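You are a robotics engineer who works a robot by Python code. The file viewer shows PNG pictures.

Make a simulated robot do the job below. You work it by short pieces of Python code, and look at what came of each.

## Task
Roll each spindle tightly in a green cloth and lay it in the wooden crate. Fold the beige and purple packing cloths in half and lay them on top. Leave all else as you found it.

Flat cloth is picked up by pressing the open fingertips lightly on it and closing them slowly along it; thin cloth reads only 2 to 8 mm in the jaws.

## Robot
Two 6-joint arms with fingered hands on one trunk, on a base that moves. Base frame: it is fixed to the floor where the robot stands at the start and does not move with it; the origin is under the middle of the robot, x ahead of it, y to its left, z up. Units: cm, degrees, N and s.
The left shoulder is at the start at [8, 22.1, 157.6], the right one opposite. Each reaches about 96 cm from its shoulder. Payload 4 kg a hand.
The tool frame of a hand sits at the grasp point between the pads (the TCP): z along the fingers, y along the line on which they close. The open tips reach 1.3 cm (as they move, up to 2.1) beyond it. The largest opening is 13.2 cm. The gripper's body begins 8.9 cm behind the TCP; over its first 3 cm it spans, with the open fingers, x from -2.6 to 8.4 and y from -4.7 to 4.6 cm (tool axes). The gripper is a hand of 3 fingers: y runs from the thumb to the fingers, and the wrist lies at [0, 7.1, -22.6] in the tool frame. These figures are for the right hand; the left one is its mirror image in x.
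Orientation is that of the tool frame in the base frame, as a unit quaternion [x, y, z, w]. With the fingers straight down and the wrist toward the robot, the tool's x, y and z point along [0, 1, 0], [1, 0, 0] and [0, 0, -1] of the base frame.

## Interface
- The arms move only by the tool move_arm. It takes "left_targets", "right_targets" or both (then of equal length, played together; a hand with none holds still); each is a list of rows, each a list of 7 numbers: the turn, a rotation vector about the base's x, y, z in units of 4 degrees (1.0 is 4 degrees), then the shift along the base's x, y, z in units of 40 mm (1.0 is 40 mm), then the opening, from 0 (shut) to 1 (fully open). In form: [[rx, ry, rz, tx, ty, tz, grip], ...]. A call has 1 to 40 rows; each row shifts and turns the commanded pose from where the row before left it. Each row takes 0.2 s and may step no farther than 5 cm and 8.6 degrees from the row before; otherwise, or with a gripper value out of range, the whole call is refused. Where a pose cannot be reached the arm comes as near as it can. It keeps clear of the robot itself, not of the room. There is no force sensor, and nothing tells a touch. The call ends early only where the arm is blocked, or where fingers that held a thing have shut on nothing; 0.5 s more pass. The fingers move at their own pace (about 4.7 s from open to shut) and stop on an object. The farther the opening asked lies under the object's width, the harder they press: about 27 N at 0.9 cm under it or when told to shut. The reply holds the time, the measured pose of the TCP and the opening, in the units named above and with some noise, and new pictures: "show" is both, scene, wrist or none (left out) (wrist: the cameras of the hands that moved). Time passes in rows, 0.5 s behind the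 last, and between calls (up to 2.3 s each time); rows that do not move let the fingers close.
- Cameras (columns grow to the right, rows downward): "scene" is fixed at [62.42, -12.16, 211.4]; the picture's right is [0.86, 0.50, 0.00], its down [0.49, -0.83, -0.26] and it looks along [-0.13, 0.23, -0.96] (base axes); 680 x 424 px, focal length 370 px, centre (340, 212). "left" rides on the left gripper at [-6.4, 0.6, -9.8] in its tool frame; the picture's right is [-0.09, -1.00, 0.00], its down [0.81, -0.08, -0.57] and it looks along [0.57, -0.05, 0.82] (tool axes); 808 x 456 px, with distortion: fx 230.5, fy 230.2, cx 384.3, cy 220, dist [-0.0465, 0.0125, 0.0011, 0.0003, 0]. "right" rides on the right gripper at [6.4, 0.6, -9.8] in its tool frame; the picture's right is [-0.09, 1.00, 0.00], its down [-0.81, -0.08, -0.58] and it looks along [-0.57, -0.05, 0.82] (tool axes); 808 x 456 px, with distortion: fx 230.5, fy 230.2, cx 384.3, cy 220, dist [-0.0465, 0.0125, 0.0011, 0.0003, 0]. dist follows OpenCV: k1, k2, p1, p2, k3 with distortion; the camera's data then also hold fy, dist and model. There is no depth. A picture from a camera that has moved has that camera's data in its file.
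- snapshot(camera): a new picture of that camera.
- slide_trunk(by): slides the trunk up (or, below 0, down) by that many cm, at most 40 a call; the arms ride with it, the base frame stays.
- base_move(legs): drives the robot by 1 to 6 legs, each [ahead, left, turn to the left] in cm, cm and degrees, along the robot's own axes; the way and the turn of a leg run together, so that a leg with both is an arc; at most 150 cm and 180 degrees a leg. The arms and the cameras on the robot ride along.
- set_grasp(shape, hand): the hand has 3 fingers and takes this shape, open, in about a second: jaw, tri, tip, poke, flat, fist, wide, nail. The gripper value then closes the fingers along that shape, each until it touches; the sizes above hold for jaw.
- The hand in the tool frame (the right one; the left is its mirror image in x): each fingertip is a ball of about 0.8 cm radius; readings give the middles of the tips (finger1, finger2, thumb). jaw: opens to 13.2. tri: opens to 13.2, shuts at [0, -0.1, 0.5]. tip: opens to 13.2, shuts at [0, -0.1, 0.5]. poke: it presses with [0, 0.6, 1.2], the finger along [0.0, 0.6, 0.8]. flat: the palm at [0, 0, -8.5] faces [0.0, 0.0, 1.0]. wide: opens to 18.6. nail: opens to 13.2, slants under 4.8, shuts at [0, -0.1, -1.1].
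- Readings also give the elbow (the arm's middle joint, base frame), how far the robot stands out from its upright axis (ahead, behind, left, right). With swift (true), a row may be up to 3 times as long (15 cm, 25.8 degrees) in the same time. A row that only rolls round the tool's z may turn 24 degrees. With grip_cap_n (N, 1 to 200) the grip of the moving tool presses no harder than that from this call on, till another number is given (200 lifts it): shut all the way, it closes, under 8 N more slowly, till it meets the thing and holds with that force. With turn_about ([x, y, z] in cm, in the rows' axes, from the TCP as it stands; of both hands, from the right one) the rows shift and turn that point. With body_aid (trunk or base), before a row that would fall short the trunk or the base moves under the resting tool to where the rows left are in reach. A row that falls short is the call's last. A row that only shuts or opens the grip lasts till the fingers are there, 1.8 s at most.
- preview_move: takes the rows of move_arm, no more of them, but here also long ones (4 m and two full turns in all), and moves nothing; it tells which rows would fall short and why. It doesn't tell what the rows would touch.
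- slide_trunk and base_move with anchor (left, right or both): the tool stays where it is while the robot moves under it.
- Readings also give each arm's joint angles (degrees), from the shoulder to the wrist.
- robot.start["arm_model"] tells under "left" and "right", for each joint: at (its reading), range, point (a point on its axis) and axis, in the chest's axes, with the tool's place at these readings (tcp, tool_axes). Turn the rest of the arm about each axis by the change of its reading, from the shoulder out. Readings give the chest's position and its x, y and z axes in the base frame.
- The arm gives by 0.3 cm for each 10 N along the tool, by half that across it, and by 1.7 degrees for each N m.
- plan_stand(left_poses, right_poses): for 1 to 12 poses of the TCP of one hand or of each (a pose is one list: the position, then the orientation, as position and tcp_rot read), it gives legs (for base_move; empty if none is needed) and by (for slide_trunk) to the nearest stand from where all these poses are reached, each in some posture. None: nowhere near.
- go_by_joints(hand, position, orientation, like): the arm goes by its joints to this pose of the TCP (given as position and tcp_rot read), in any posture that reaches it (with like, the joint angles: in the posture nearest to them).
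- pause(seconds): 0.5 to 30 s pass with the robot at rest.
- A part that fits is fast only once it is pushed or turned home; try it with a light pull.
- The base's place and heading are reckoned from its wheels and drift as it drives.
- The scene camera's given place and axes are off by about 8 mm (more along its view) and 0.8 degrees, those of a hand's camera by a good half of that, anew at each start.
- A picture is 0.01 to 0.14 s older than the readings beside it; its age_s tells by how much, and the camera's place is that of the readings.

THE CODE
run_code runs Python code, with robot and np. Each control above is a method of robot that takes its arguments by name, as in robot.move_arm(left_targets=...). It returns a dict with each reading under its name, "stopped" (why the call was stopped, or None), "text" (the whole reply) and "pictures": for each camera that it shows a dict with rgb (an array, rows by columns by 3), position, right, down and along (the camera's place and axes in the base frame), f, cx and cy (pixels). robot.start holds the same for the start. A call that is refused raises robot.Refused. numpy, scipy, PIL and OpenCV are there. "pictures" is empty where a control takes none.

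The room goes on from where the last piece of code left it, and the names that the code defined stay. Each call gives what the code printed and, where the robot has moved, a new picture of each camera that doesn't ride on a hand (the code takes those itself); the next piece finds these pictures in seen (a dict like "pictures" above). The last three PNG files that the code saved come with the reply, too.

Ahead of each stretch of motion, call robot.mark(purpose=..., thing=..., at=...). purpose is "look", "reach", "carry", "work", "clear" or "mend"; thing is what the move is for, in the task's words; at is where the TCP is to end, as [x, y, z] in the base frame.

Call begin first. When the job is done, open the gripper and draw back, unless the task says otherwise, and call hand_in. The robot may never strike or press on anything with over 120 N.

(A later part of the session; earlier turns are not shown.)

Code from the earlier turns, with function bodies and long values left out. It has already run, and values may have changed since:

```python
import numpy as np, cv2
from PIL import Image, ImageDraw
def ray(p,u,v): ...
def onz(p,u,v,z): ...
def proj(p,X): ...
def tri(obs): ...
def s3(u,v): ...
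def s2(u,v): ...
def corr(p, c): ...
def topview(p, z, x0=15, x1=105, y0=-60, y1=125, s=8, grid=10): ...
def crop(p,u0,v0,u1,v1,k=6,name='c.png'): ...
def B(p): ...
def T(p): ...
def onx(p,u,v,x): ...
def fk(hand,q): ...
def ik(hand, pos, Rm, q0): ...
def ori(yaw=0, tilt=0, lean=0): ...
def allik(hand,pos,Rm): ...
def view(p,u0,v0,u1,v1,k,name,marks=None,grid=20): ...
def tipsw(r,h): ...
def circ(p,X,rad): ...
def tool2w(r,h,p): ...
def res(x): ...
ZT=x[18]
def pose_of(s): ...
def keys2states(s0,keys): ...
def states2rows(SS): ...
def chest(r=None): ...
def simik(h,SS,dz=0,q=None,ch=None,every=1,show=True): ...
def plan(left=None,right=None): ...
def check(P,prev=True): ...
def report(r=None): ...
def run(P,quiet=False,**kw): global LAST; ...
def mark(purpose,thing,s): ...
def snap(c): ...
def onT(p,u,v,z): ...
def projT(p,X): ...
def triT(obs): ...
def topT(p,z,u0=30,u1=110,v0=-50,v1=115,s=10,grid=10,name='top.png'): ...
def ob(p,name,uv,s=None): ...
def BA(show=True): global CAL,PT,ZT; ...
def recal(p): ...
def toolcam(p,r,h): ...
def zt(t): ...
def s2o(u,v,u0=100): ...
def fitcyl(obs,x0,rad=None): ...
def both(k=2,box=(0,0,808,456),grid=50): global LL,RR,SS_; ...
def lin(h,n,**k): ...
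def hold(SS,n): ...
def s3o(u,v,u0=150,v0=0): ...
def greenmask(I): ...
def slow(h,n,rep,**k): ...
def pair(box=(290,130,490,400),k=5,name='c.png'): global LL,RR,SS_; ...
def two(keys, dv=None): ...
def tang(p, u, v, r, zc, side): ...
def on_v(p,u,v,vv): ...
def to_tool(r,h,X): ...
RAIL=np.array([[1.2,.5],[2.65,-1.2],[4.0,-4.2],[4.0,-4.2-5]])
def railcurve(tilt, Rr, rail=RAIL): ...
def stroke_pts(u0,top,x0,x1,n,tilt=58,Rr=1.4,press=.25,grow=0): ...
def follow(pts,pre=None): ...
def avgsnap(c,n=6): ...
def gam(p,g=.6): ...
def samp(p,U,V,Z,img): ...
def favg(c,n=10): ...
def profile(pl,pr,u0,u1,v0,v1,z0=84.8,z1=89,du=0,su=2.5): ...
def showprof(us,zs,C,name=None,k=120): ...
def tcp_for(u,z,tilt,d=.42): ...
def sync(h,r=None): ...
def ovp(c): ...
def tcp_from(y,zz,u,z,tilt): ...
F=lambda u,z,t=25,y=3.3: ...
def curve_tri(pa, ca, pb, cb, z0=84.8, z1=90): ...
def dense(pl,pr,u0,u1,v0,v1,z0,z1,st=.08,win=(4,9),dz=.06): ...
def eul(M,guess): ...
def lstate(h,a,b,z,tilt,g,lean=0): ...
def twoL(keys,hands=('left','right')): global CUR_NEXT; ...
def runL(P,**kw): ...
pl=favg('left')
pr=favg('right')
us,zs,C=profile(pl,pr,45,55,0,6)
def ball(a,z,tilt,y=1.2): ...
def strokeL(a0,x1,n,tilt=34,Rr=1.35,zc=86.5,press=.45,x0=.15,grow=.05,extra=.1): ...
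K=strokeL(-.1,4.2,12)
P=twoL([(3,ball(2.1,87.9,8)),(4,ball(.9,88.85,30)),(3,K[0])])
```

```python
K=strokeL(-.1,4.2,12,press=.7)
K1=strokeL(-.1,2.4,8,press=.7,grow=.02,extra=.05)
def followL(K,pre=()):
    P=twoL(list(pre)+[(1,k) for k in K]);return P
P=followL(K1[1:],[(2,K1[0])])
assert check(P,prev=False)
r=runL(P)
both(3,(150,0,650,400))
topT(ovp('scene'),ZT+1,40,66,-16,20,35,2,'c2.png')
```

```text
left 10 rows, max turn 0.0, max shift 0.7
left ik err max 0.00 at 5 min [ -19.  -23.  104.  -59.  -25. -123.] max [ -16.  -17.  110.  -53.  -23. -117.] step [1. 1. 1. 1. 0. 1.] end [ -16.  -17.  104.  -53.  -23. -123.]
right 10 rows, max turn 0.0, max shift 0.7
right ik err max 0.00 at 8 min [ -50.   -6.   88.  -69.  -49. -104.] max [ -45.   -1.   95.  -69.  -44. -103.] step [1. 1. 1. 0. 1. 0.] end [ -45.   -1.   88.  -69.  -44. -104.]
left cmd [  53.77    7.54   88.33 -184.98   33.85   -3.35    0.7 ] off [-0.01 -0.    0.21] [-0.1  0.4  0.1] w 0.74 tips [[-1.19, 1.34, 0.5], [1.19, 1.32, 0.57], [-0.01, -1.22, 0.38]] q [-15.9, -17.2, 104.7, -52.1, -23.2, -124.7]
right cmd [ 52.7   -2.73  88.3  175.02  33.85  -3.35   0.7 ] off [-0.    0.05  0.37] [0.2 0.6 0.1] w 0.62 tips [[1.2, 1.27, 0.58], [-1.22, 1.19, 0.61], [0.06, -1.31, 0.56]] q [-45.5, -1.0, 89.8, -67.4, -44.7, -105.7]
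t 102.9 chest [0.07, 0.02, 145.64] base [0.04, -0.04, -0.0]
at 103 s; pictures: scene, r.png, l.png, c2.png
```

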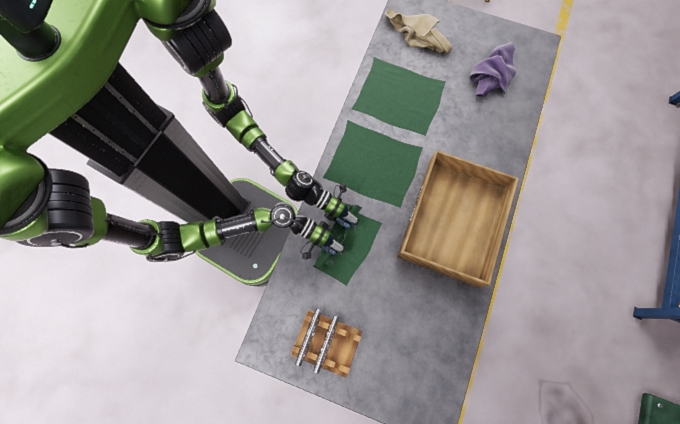

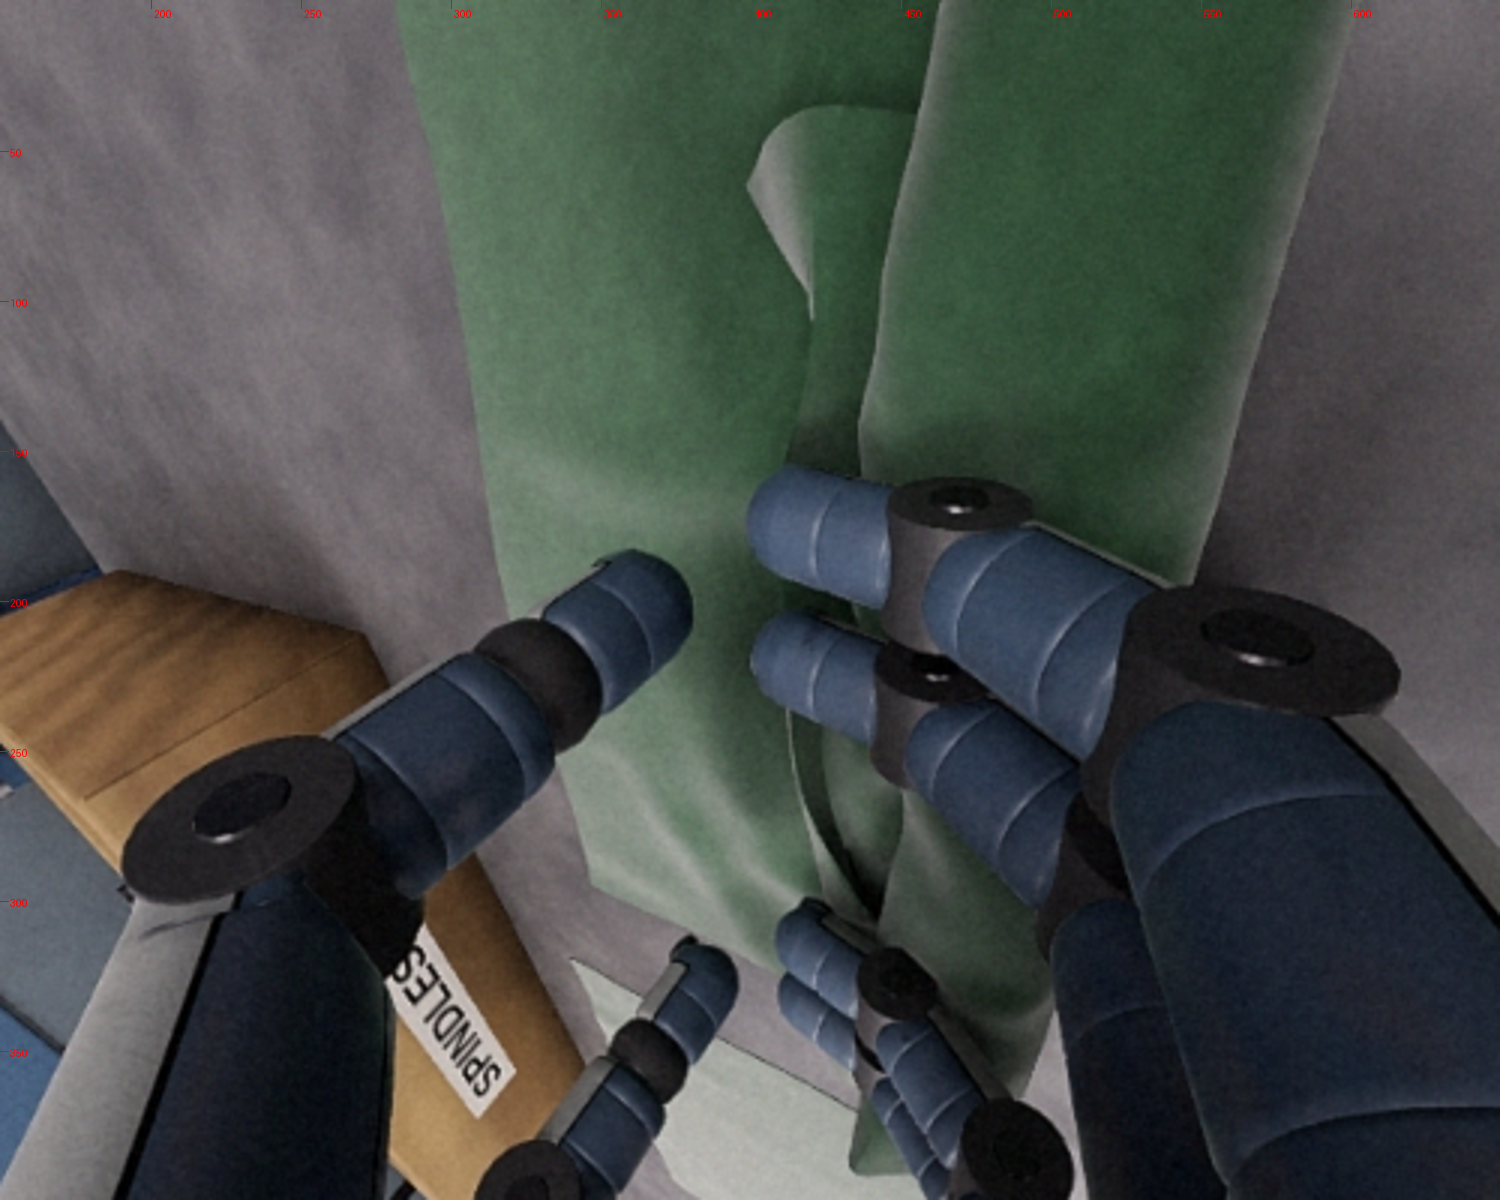

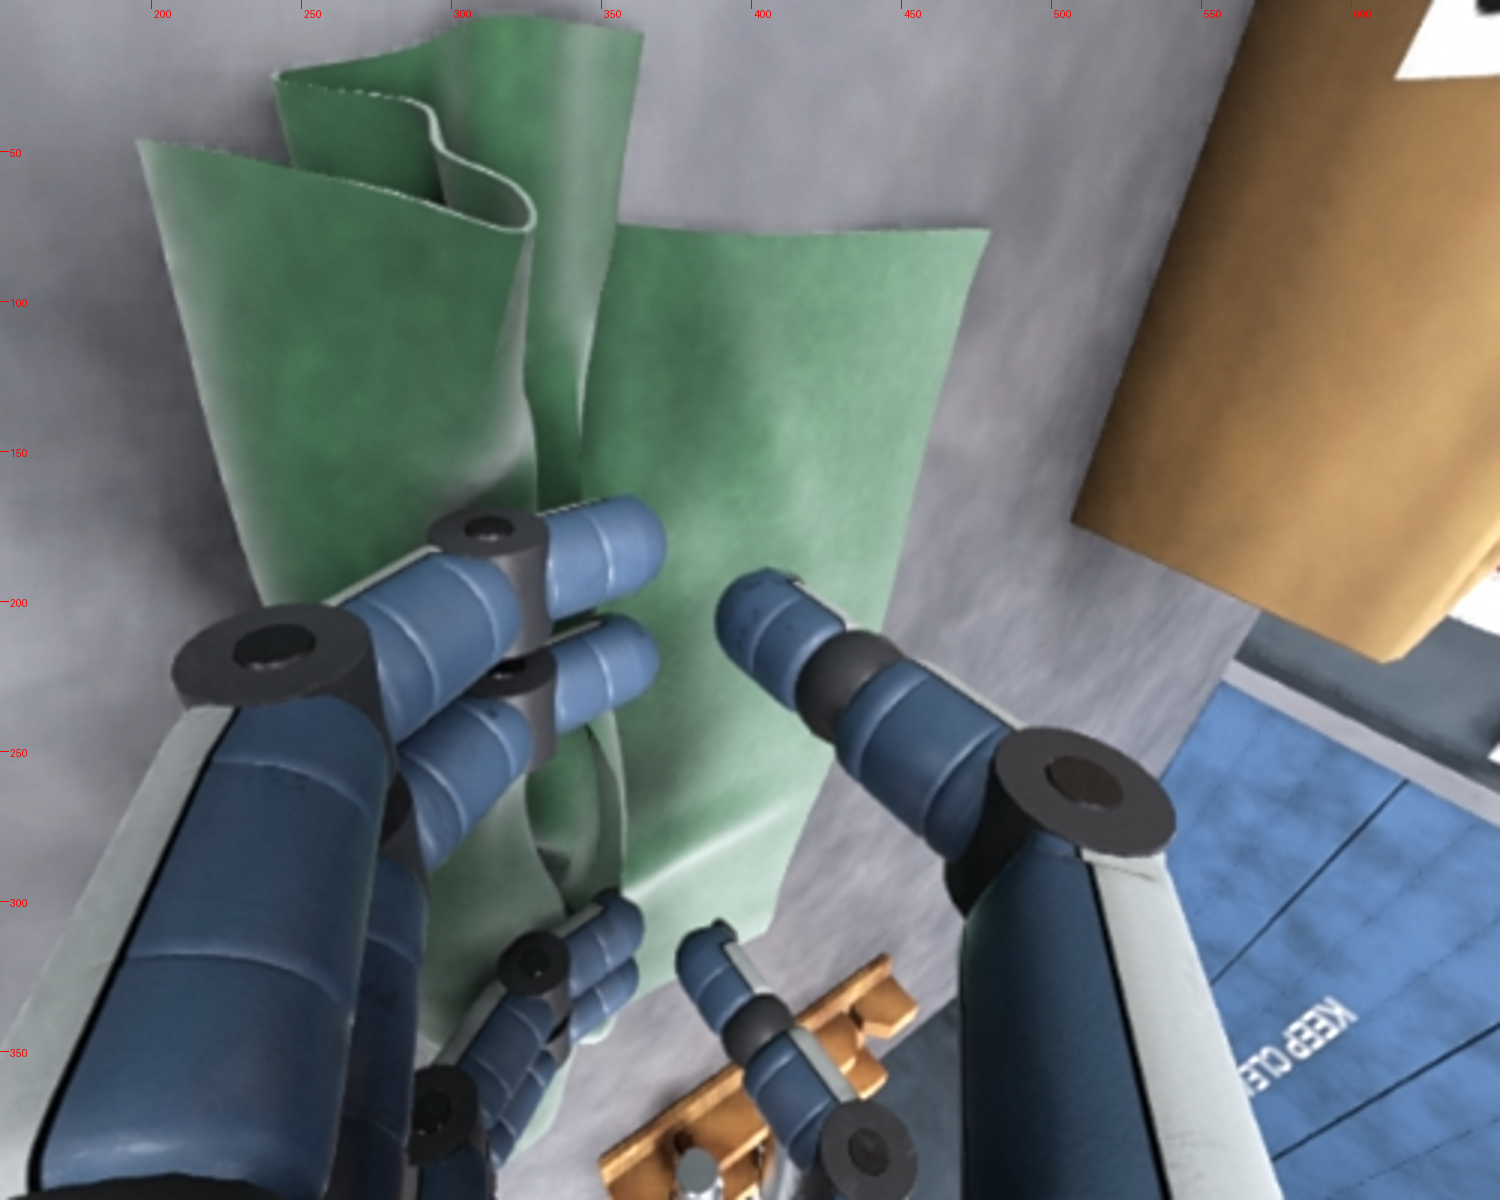

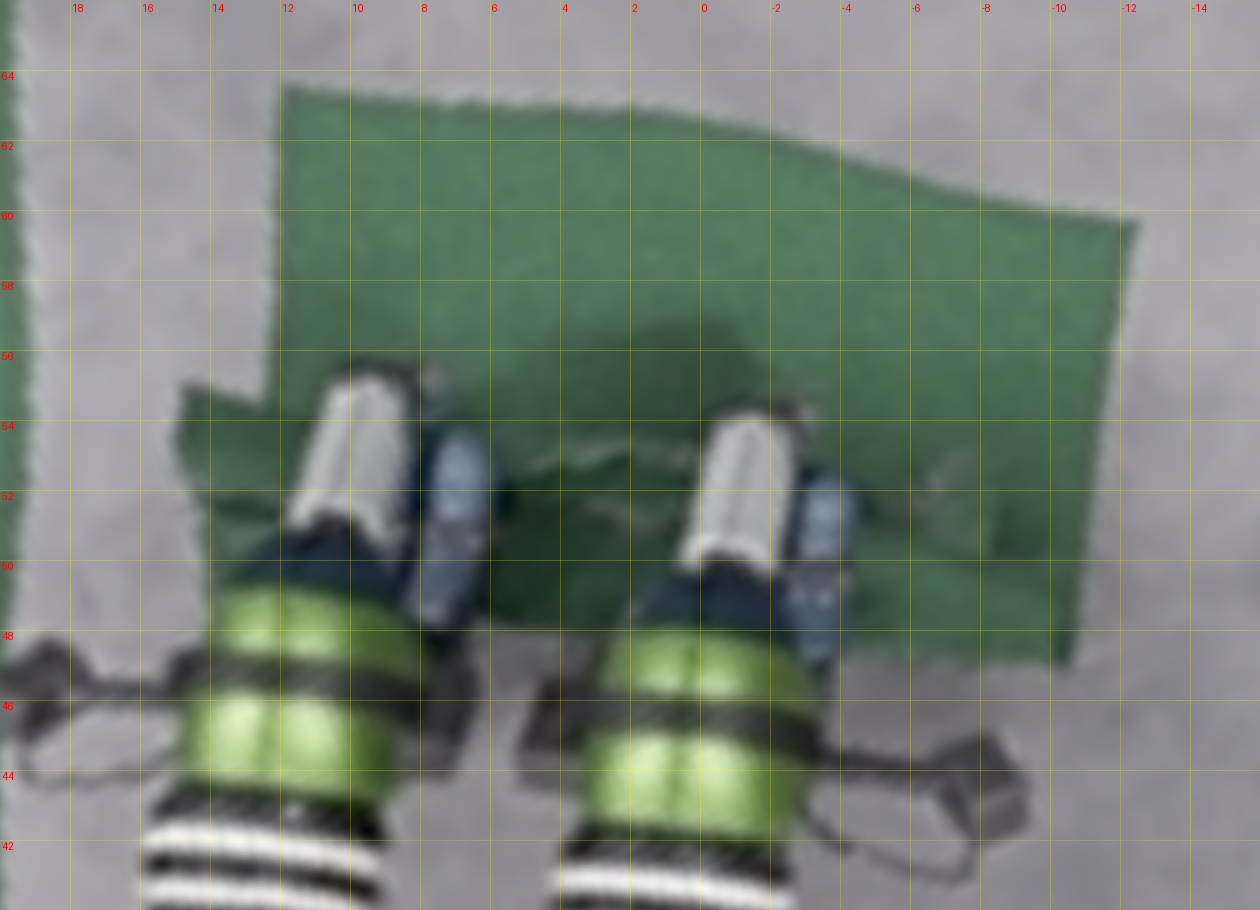

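```python
import time
print(RAIL)
K=strokeL(-.1,4.2,10,press=.7)
for k in K: print(k)
both(2)
topT(SS_,85.2,30,110,-50,115,8,10,'top.png')
```

```text
[[ 1.2   0.5 ]
 [ 2.65 -1.2 ]
 [ 4.   -4.2 ]
 [ 4.   -9.2 ]]
{'a': 1.3356949761455938, 'z': 88.91679547228448, 'tilt': 34}
{'a': 1.9018765905250212, 'z': 88.83955144220053, 'tilt': 34}
{'a': 2.6207363930517094, 'z': 88.74147756130743, 'tilt': 34}
{'a': 3.4541048366888436, 'z': 88.62778129230747, 'tilt': 34}
{'a': 4.363812374399608, 'z': 88.50367009790294, 'tilt': 34}
{'a': 5.311689459147187, 'z': 88.37435144079612, 'tilt': 34}
{'a': 6.245714386458173, 'z': 88.2055484179884, 'tilt': 34}
{'a': 7.107044990890497, 'z': 87.96871907043963, 'tilt': 34}
{'a': 7.892321710461995, 'z': 87.74523266054211, 'tilt': 34}
{'a': 8.569697812077106, 'z': 87.5524543069664, 'tilt': 34}
{'a': 9.103206423083696, 'z': 87.40062002848641, 'tilt': 34}
at 103 s; pictures: r.png, l.png, top.png
```

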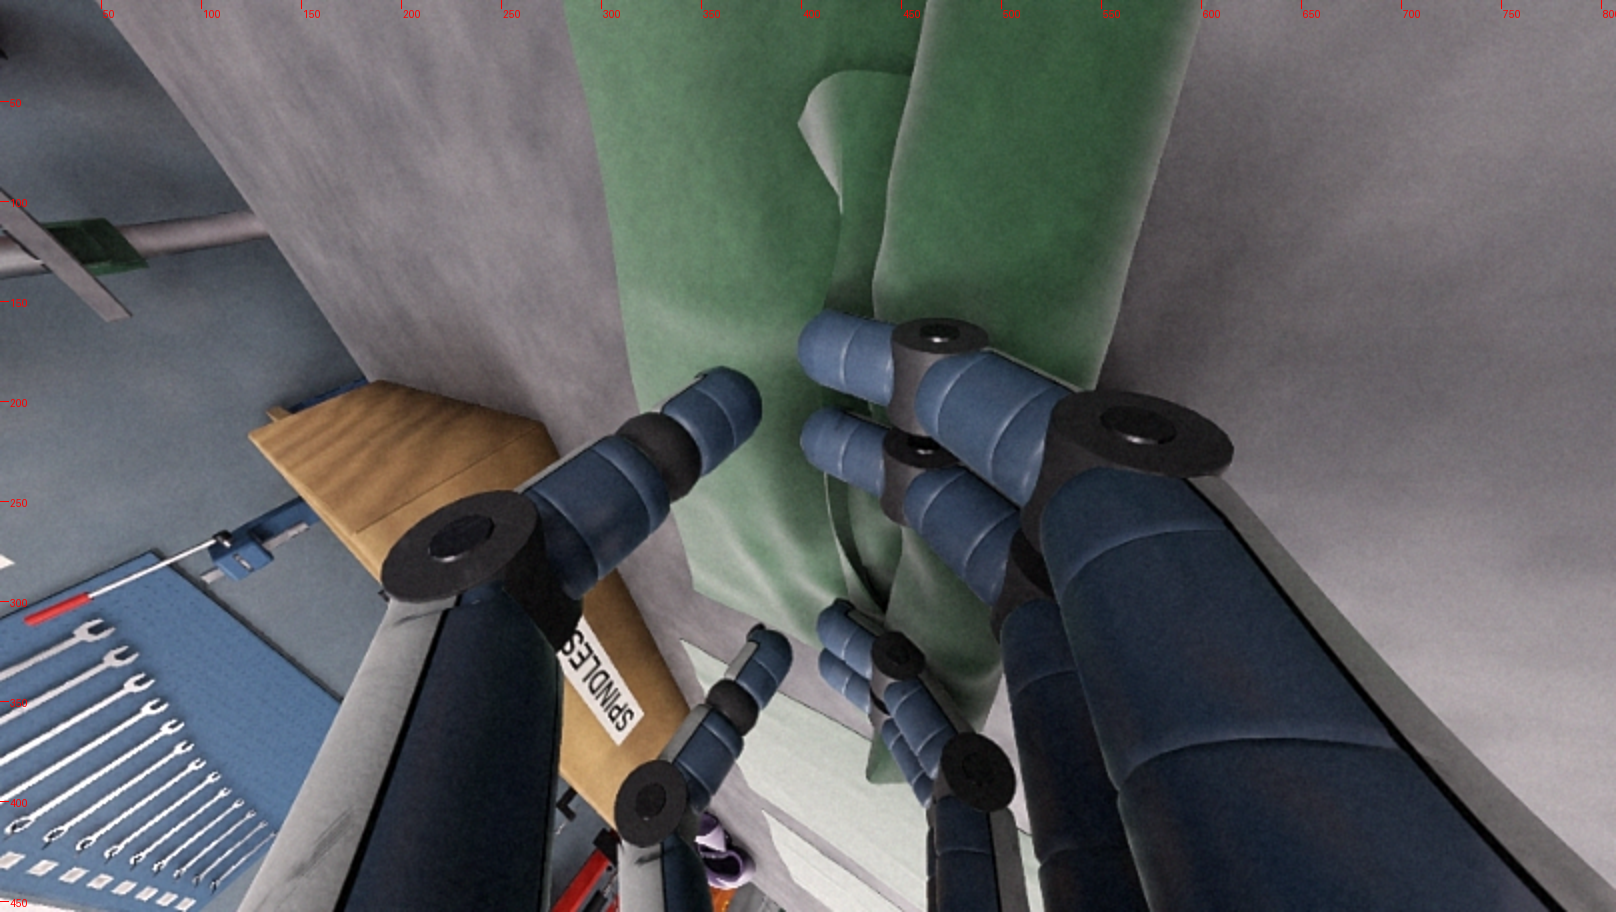

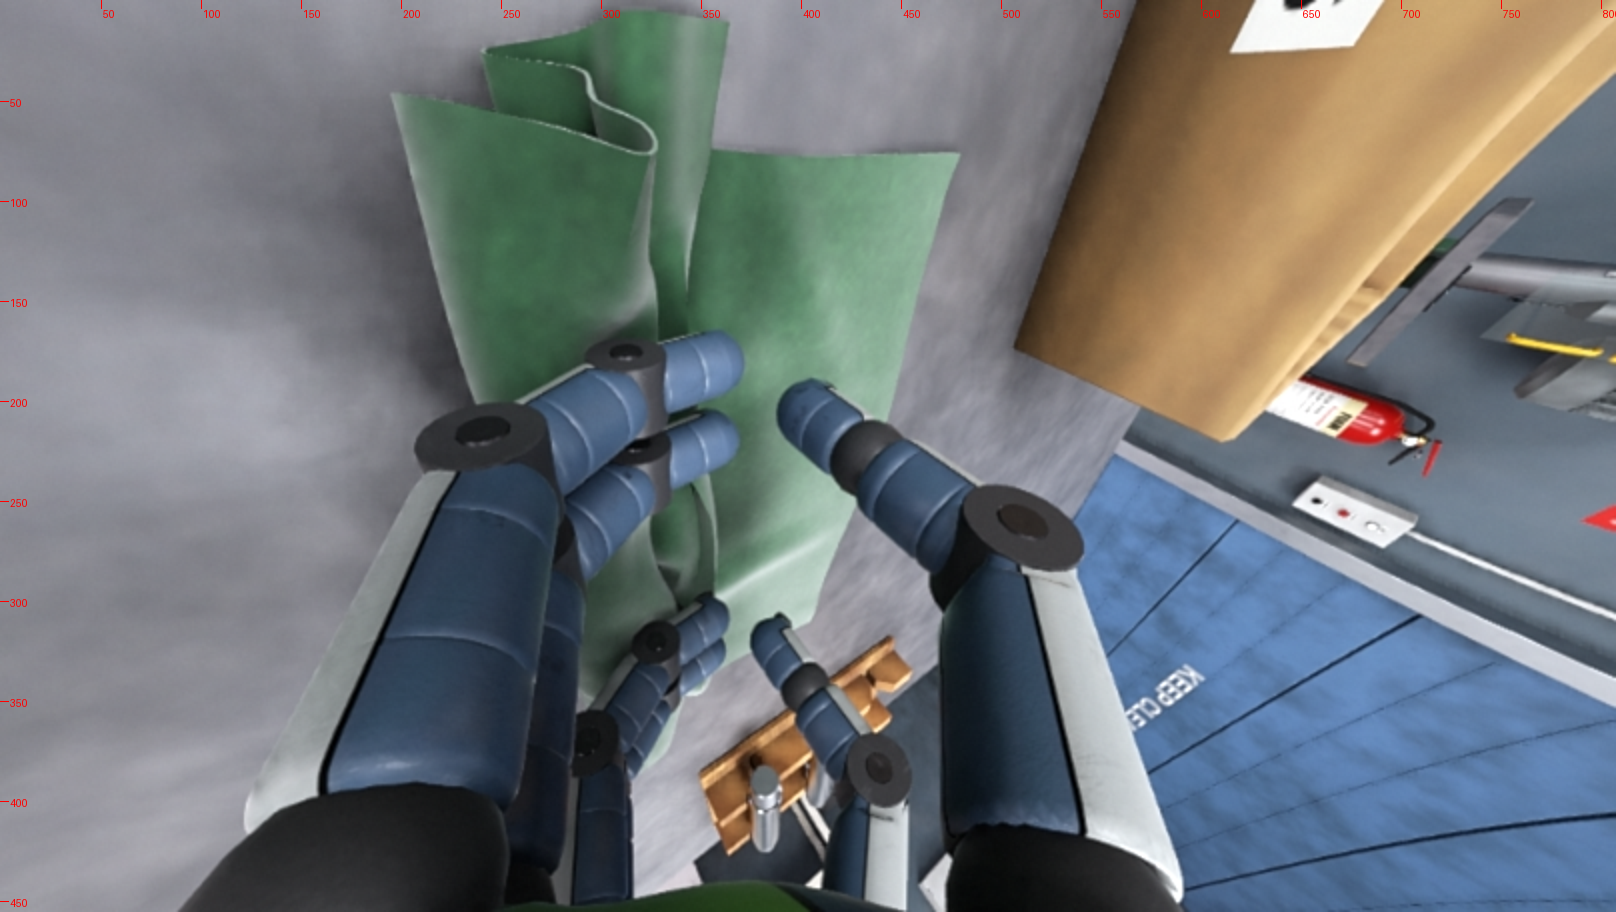

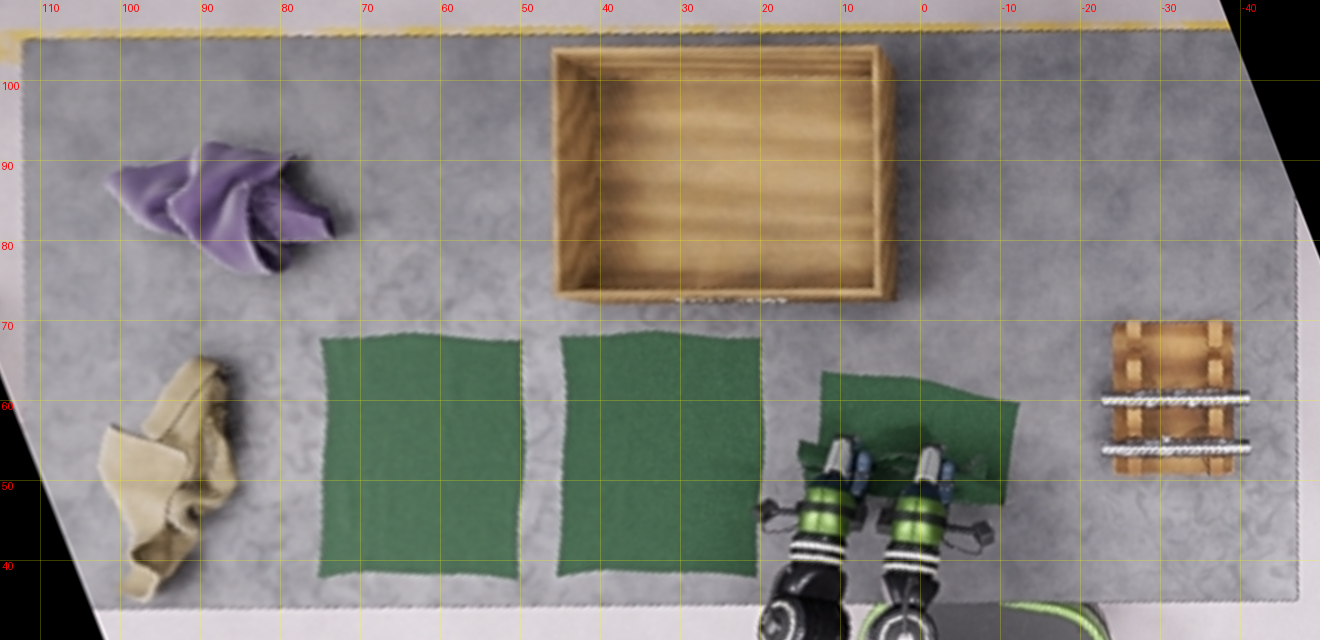

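```python
K=strokeL(-.1,4.1,14,press=.68)
K=[k for k in K if k['a']>6.0]
for k in K: print(k)
P=followL(K)
check(P,False)
mark('work','roll the spindle in the green cloth',P['right'][-1])
r=runL(P)
both(2)
```

```text
{'a': 6.499391099024853, 'z': 88.16062583342217, 'tilt': 34}
{'a': 7.085844131410052, 'z': 87.99475274475333, 'tilt': 34}
{'a': 7.633417749162057, 'z': 87.83891562525645, 'tilt': 34}
{'a': 8.129856087435275, 'z': 87.69763138851413, 'tilt': 34}
{'a': 8.56237532636001, 'z': 87.57453825521503, 'tilt': 34}
{'a': 8.918191646066568, 'z': 87.47327444604778, 'tilt': 34}
left 6 rows, max turn 0.0, max shift 0.8
left ik err max 0.00 at 1 min [ -16.  -17.   98.  -53.  -22. -125.] max [ -14.  -12.  104.  -52.  -21. -123.] step [0. 1. 1. 1. 0. 1.] end [ -14.  -12.   98.  -52.  -21. -125.]
right 6 rows, max turn 0.0, max shift 0.8
right ik err max 0.00 at 0 min [ -45.   -1.   82.  -70.  -44. -104.] max [ -42.    3.   88.  -69.  -40. -103.] step [1. 1. 1. 0. 1. 0.] end [ -42.    3.   82.  -70.  -40. -103.]
left cmd [  56.92    7.21   87.5  -184.98   33.85   -3.35    0.7 ] off [ 0.02  0.1  -0.03] [-0.   0.1  0.1] w 0.78 tips [[-1.15, 1.18, 0.45], [1.2, 1.17, 0.52], [-0.01, -1.22, 0.38]] q [-13.9, -12.6, 99.0, -51.9, -20.8, -125.2]
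right cmd [ 55.85  -3.06  87.47 175.02  33.85  -3.35   0.7 ] off [ 0.06 -0.01 -0.03] [-0.1  0.2  0.1] w 0.59 tips [[1.19, 1.26, 0.56], [-1.22, 1.19, 0.61], [0.06, -1.31, 0.56]] q [-42.5, 2.9, 83.3, -69.6, -40.9, -103.4]
t 104.9 chest [0.21, 0.07, 145.64] base [0.04, -0.04, -0.0]
at 105 s; pictures: scene, r.png, l.png
```

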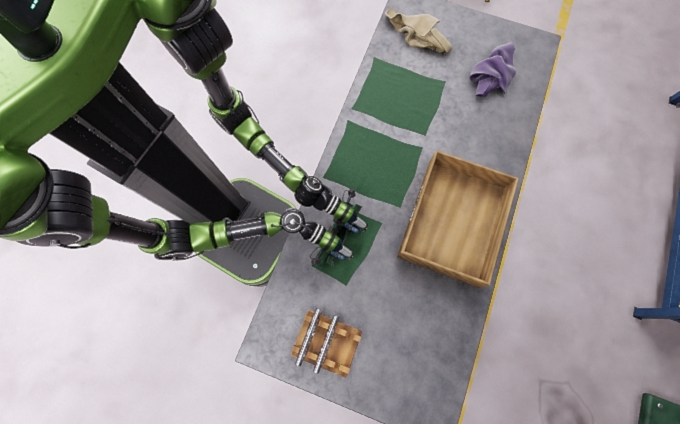

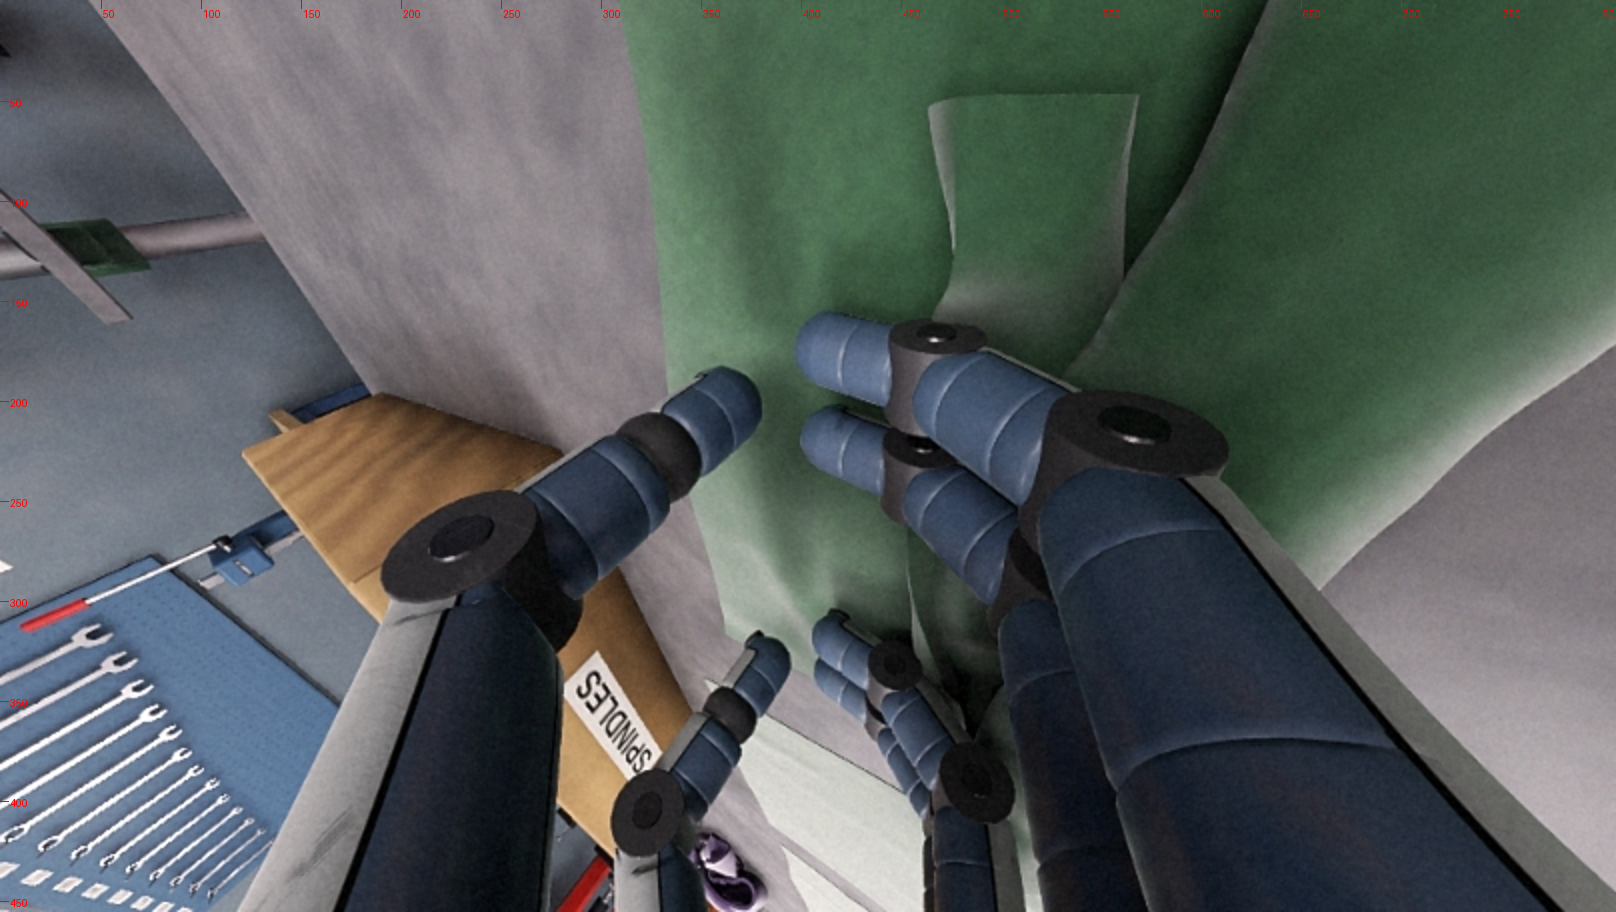

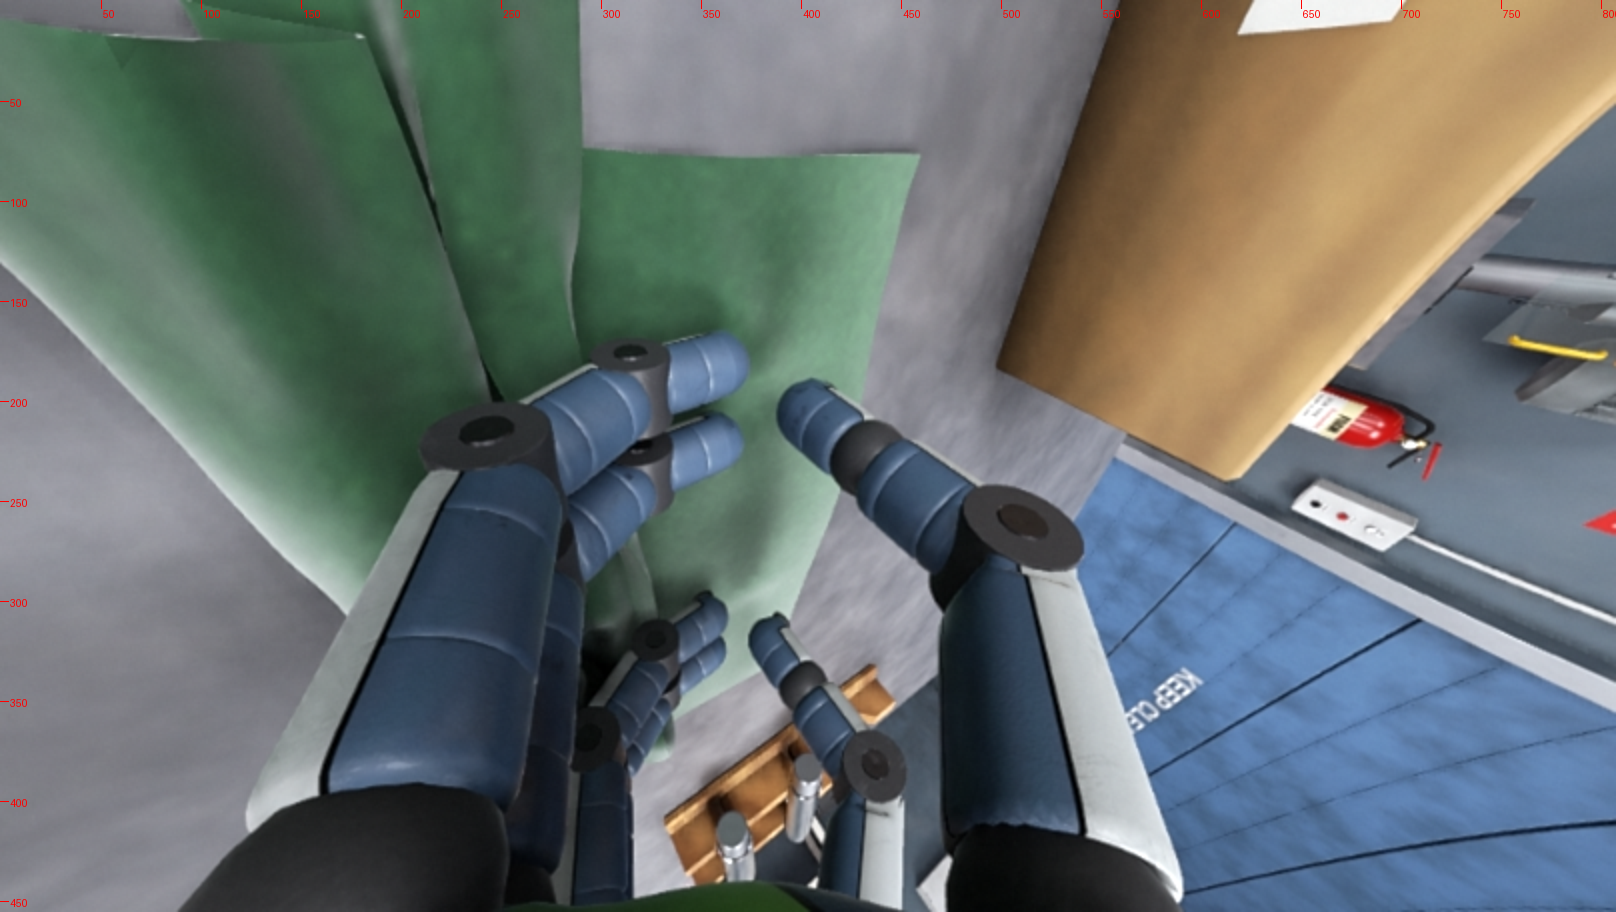

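```python
pl=favg('left',6);pr=favg('right',6);ps=favg('scene',8)
a=topT(gam(pl),86,42,66,-14,18,30,2,None);b=topT(gam(pr),86,42,66,-14,18,30,2,None)
I=Image.new('RGB',(a.width*2,a.height));I.paste(a,(0,0));I.paste(b,(a.width,0));I.save('c.png')
topT(gam(ps,.7),86,40,68,-16,20,30,2,'top.png')
print(T(pl['position']),T(pr['position']))
```

```text
[51.9423218  13.84907739 95.19994918] [50.65617641 -7.73613889 94.41599221]
at 105 s; pictures: c.png, top.png
```

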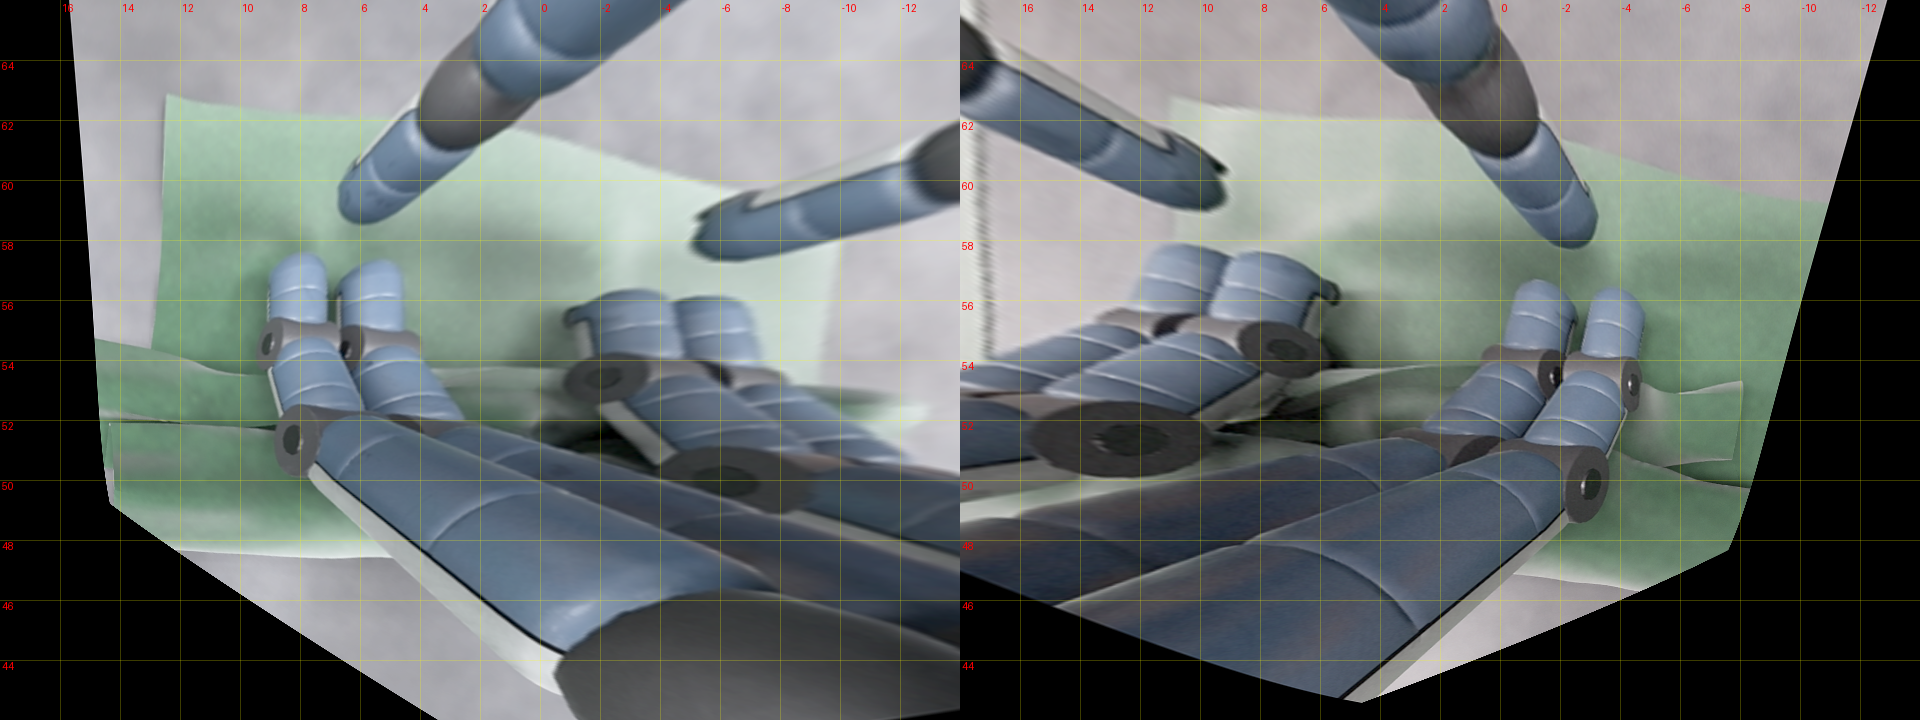

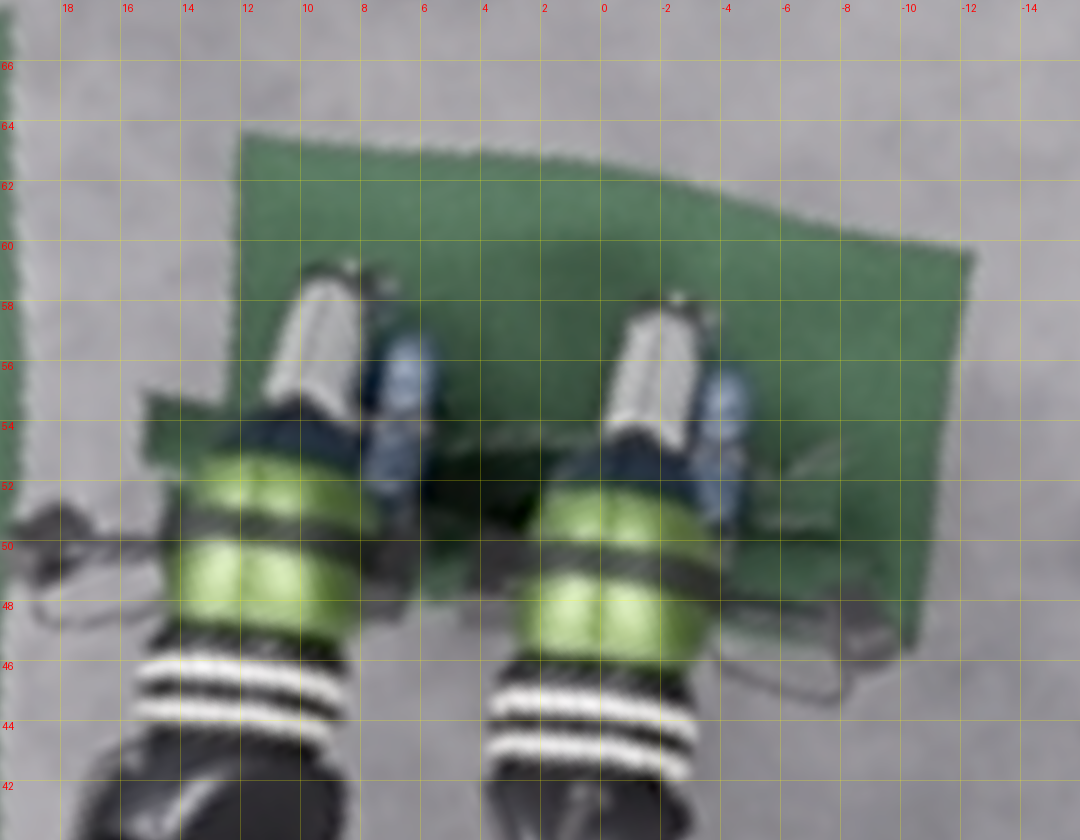

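```python
P=twoL([(2,dict(a=8.0,z=89.1)),(2,dict(a=6.0,z=90.3)),(3,dict(a=3.4,z=90.3))])
check(P,False)
mark('reach','the roll, for the next stroke',P['right'][-1])
r=runL(P)
both(2)
pl=favg('left',8);pr=favg('right',8)
us,zs,C=profile(pl,pr,46,57,1.2,3.8)
showprof(us,zs,C,'c.png')
```

```text
left 7 rows, max turn 0.0, max shift 1.2
left ik err max 0.00 at 7 min [ -18.  -21.   98.  -52.  -25. -130.] max [ -14.  -12.  110.  -47.  -21. -125.] step [1. 2. 3. 2. 1. 2.] end [ -18.  -21.  110.  -52.  -25. -125.]
right 7 rows, max turn 0.0, max shift 1.2
right ik err max 0.00 at 7 min [ -48.   -4.   83.  -70.  -48. -108.] max [ -42.    3.   95.  -66.  -40. -103.] step [1. 1. 3. 2. 1. 2.] end [ -48.   -4.   95.  -67.  -48. -107.]
left cmd [  51.43    7.79   90.33 -184.98   33.85   -3.35    0.7 ] off [ 0.09  0.12 -0.02] [-0.   0.1  0.1] w 0.78 tips [[-1.15, 1.18, 0.45], [1.2, 1.17, 0.52], [-0.01, -1.22, 0.38]] q [-17.6, -21.0, 110.4, -51.5, -25.5, -125.4]
right cmd [ 50.36  -2.49  90.3  175.02  33.85  -3.35   0.7 ] off [ 0.09 -0.02  0.03] [-0.1  0.2  0.1] w 0.59 tips [[1.19, 1.26, 0.56], [-1.22, 1.19, 0.61], [0.06, -1.31, 0.56]] q [-48.1, -3.9, 95.6, -66.4, -48.2, -107.6]
t 106.8 chest [0.17, 0.06, 145.64] base [0.04, -0.04, -0.0]
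at 107 s; pictures: scene, r.png, l.png, c.png
```

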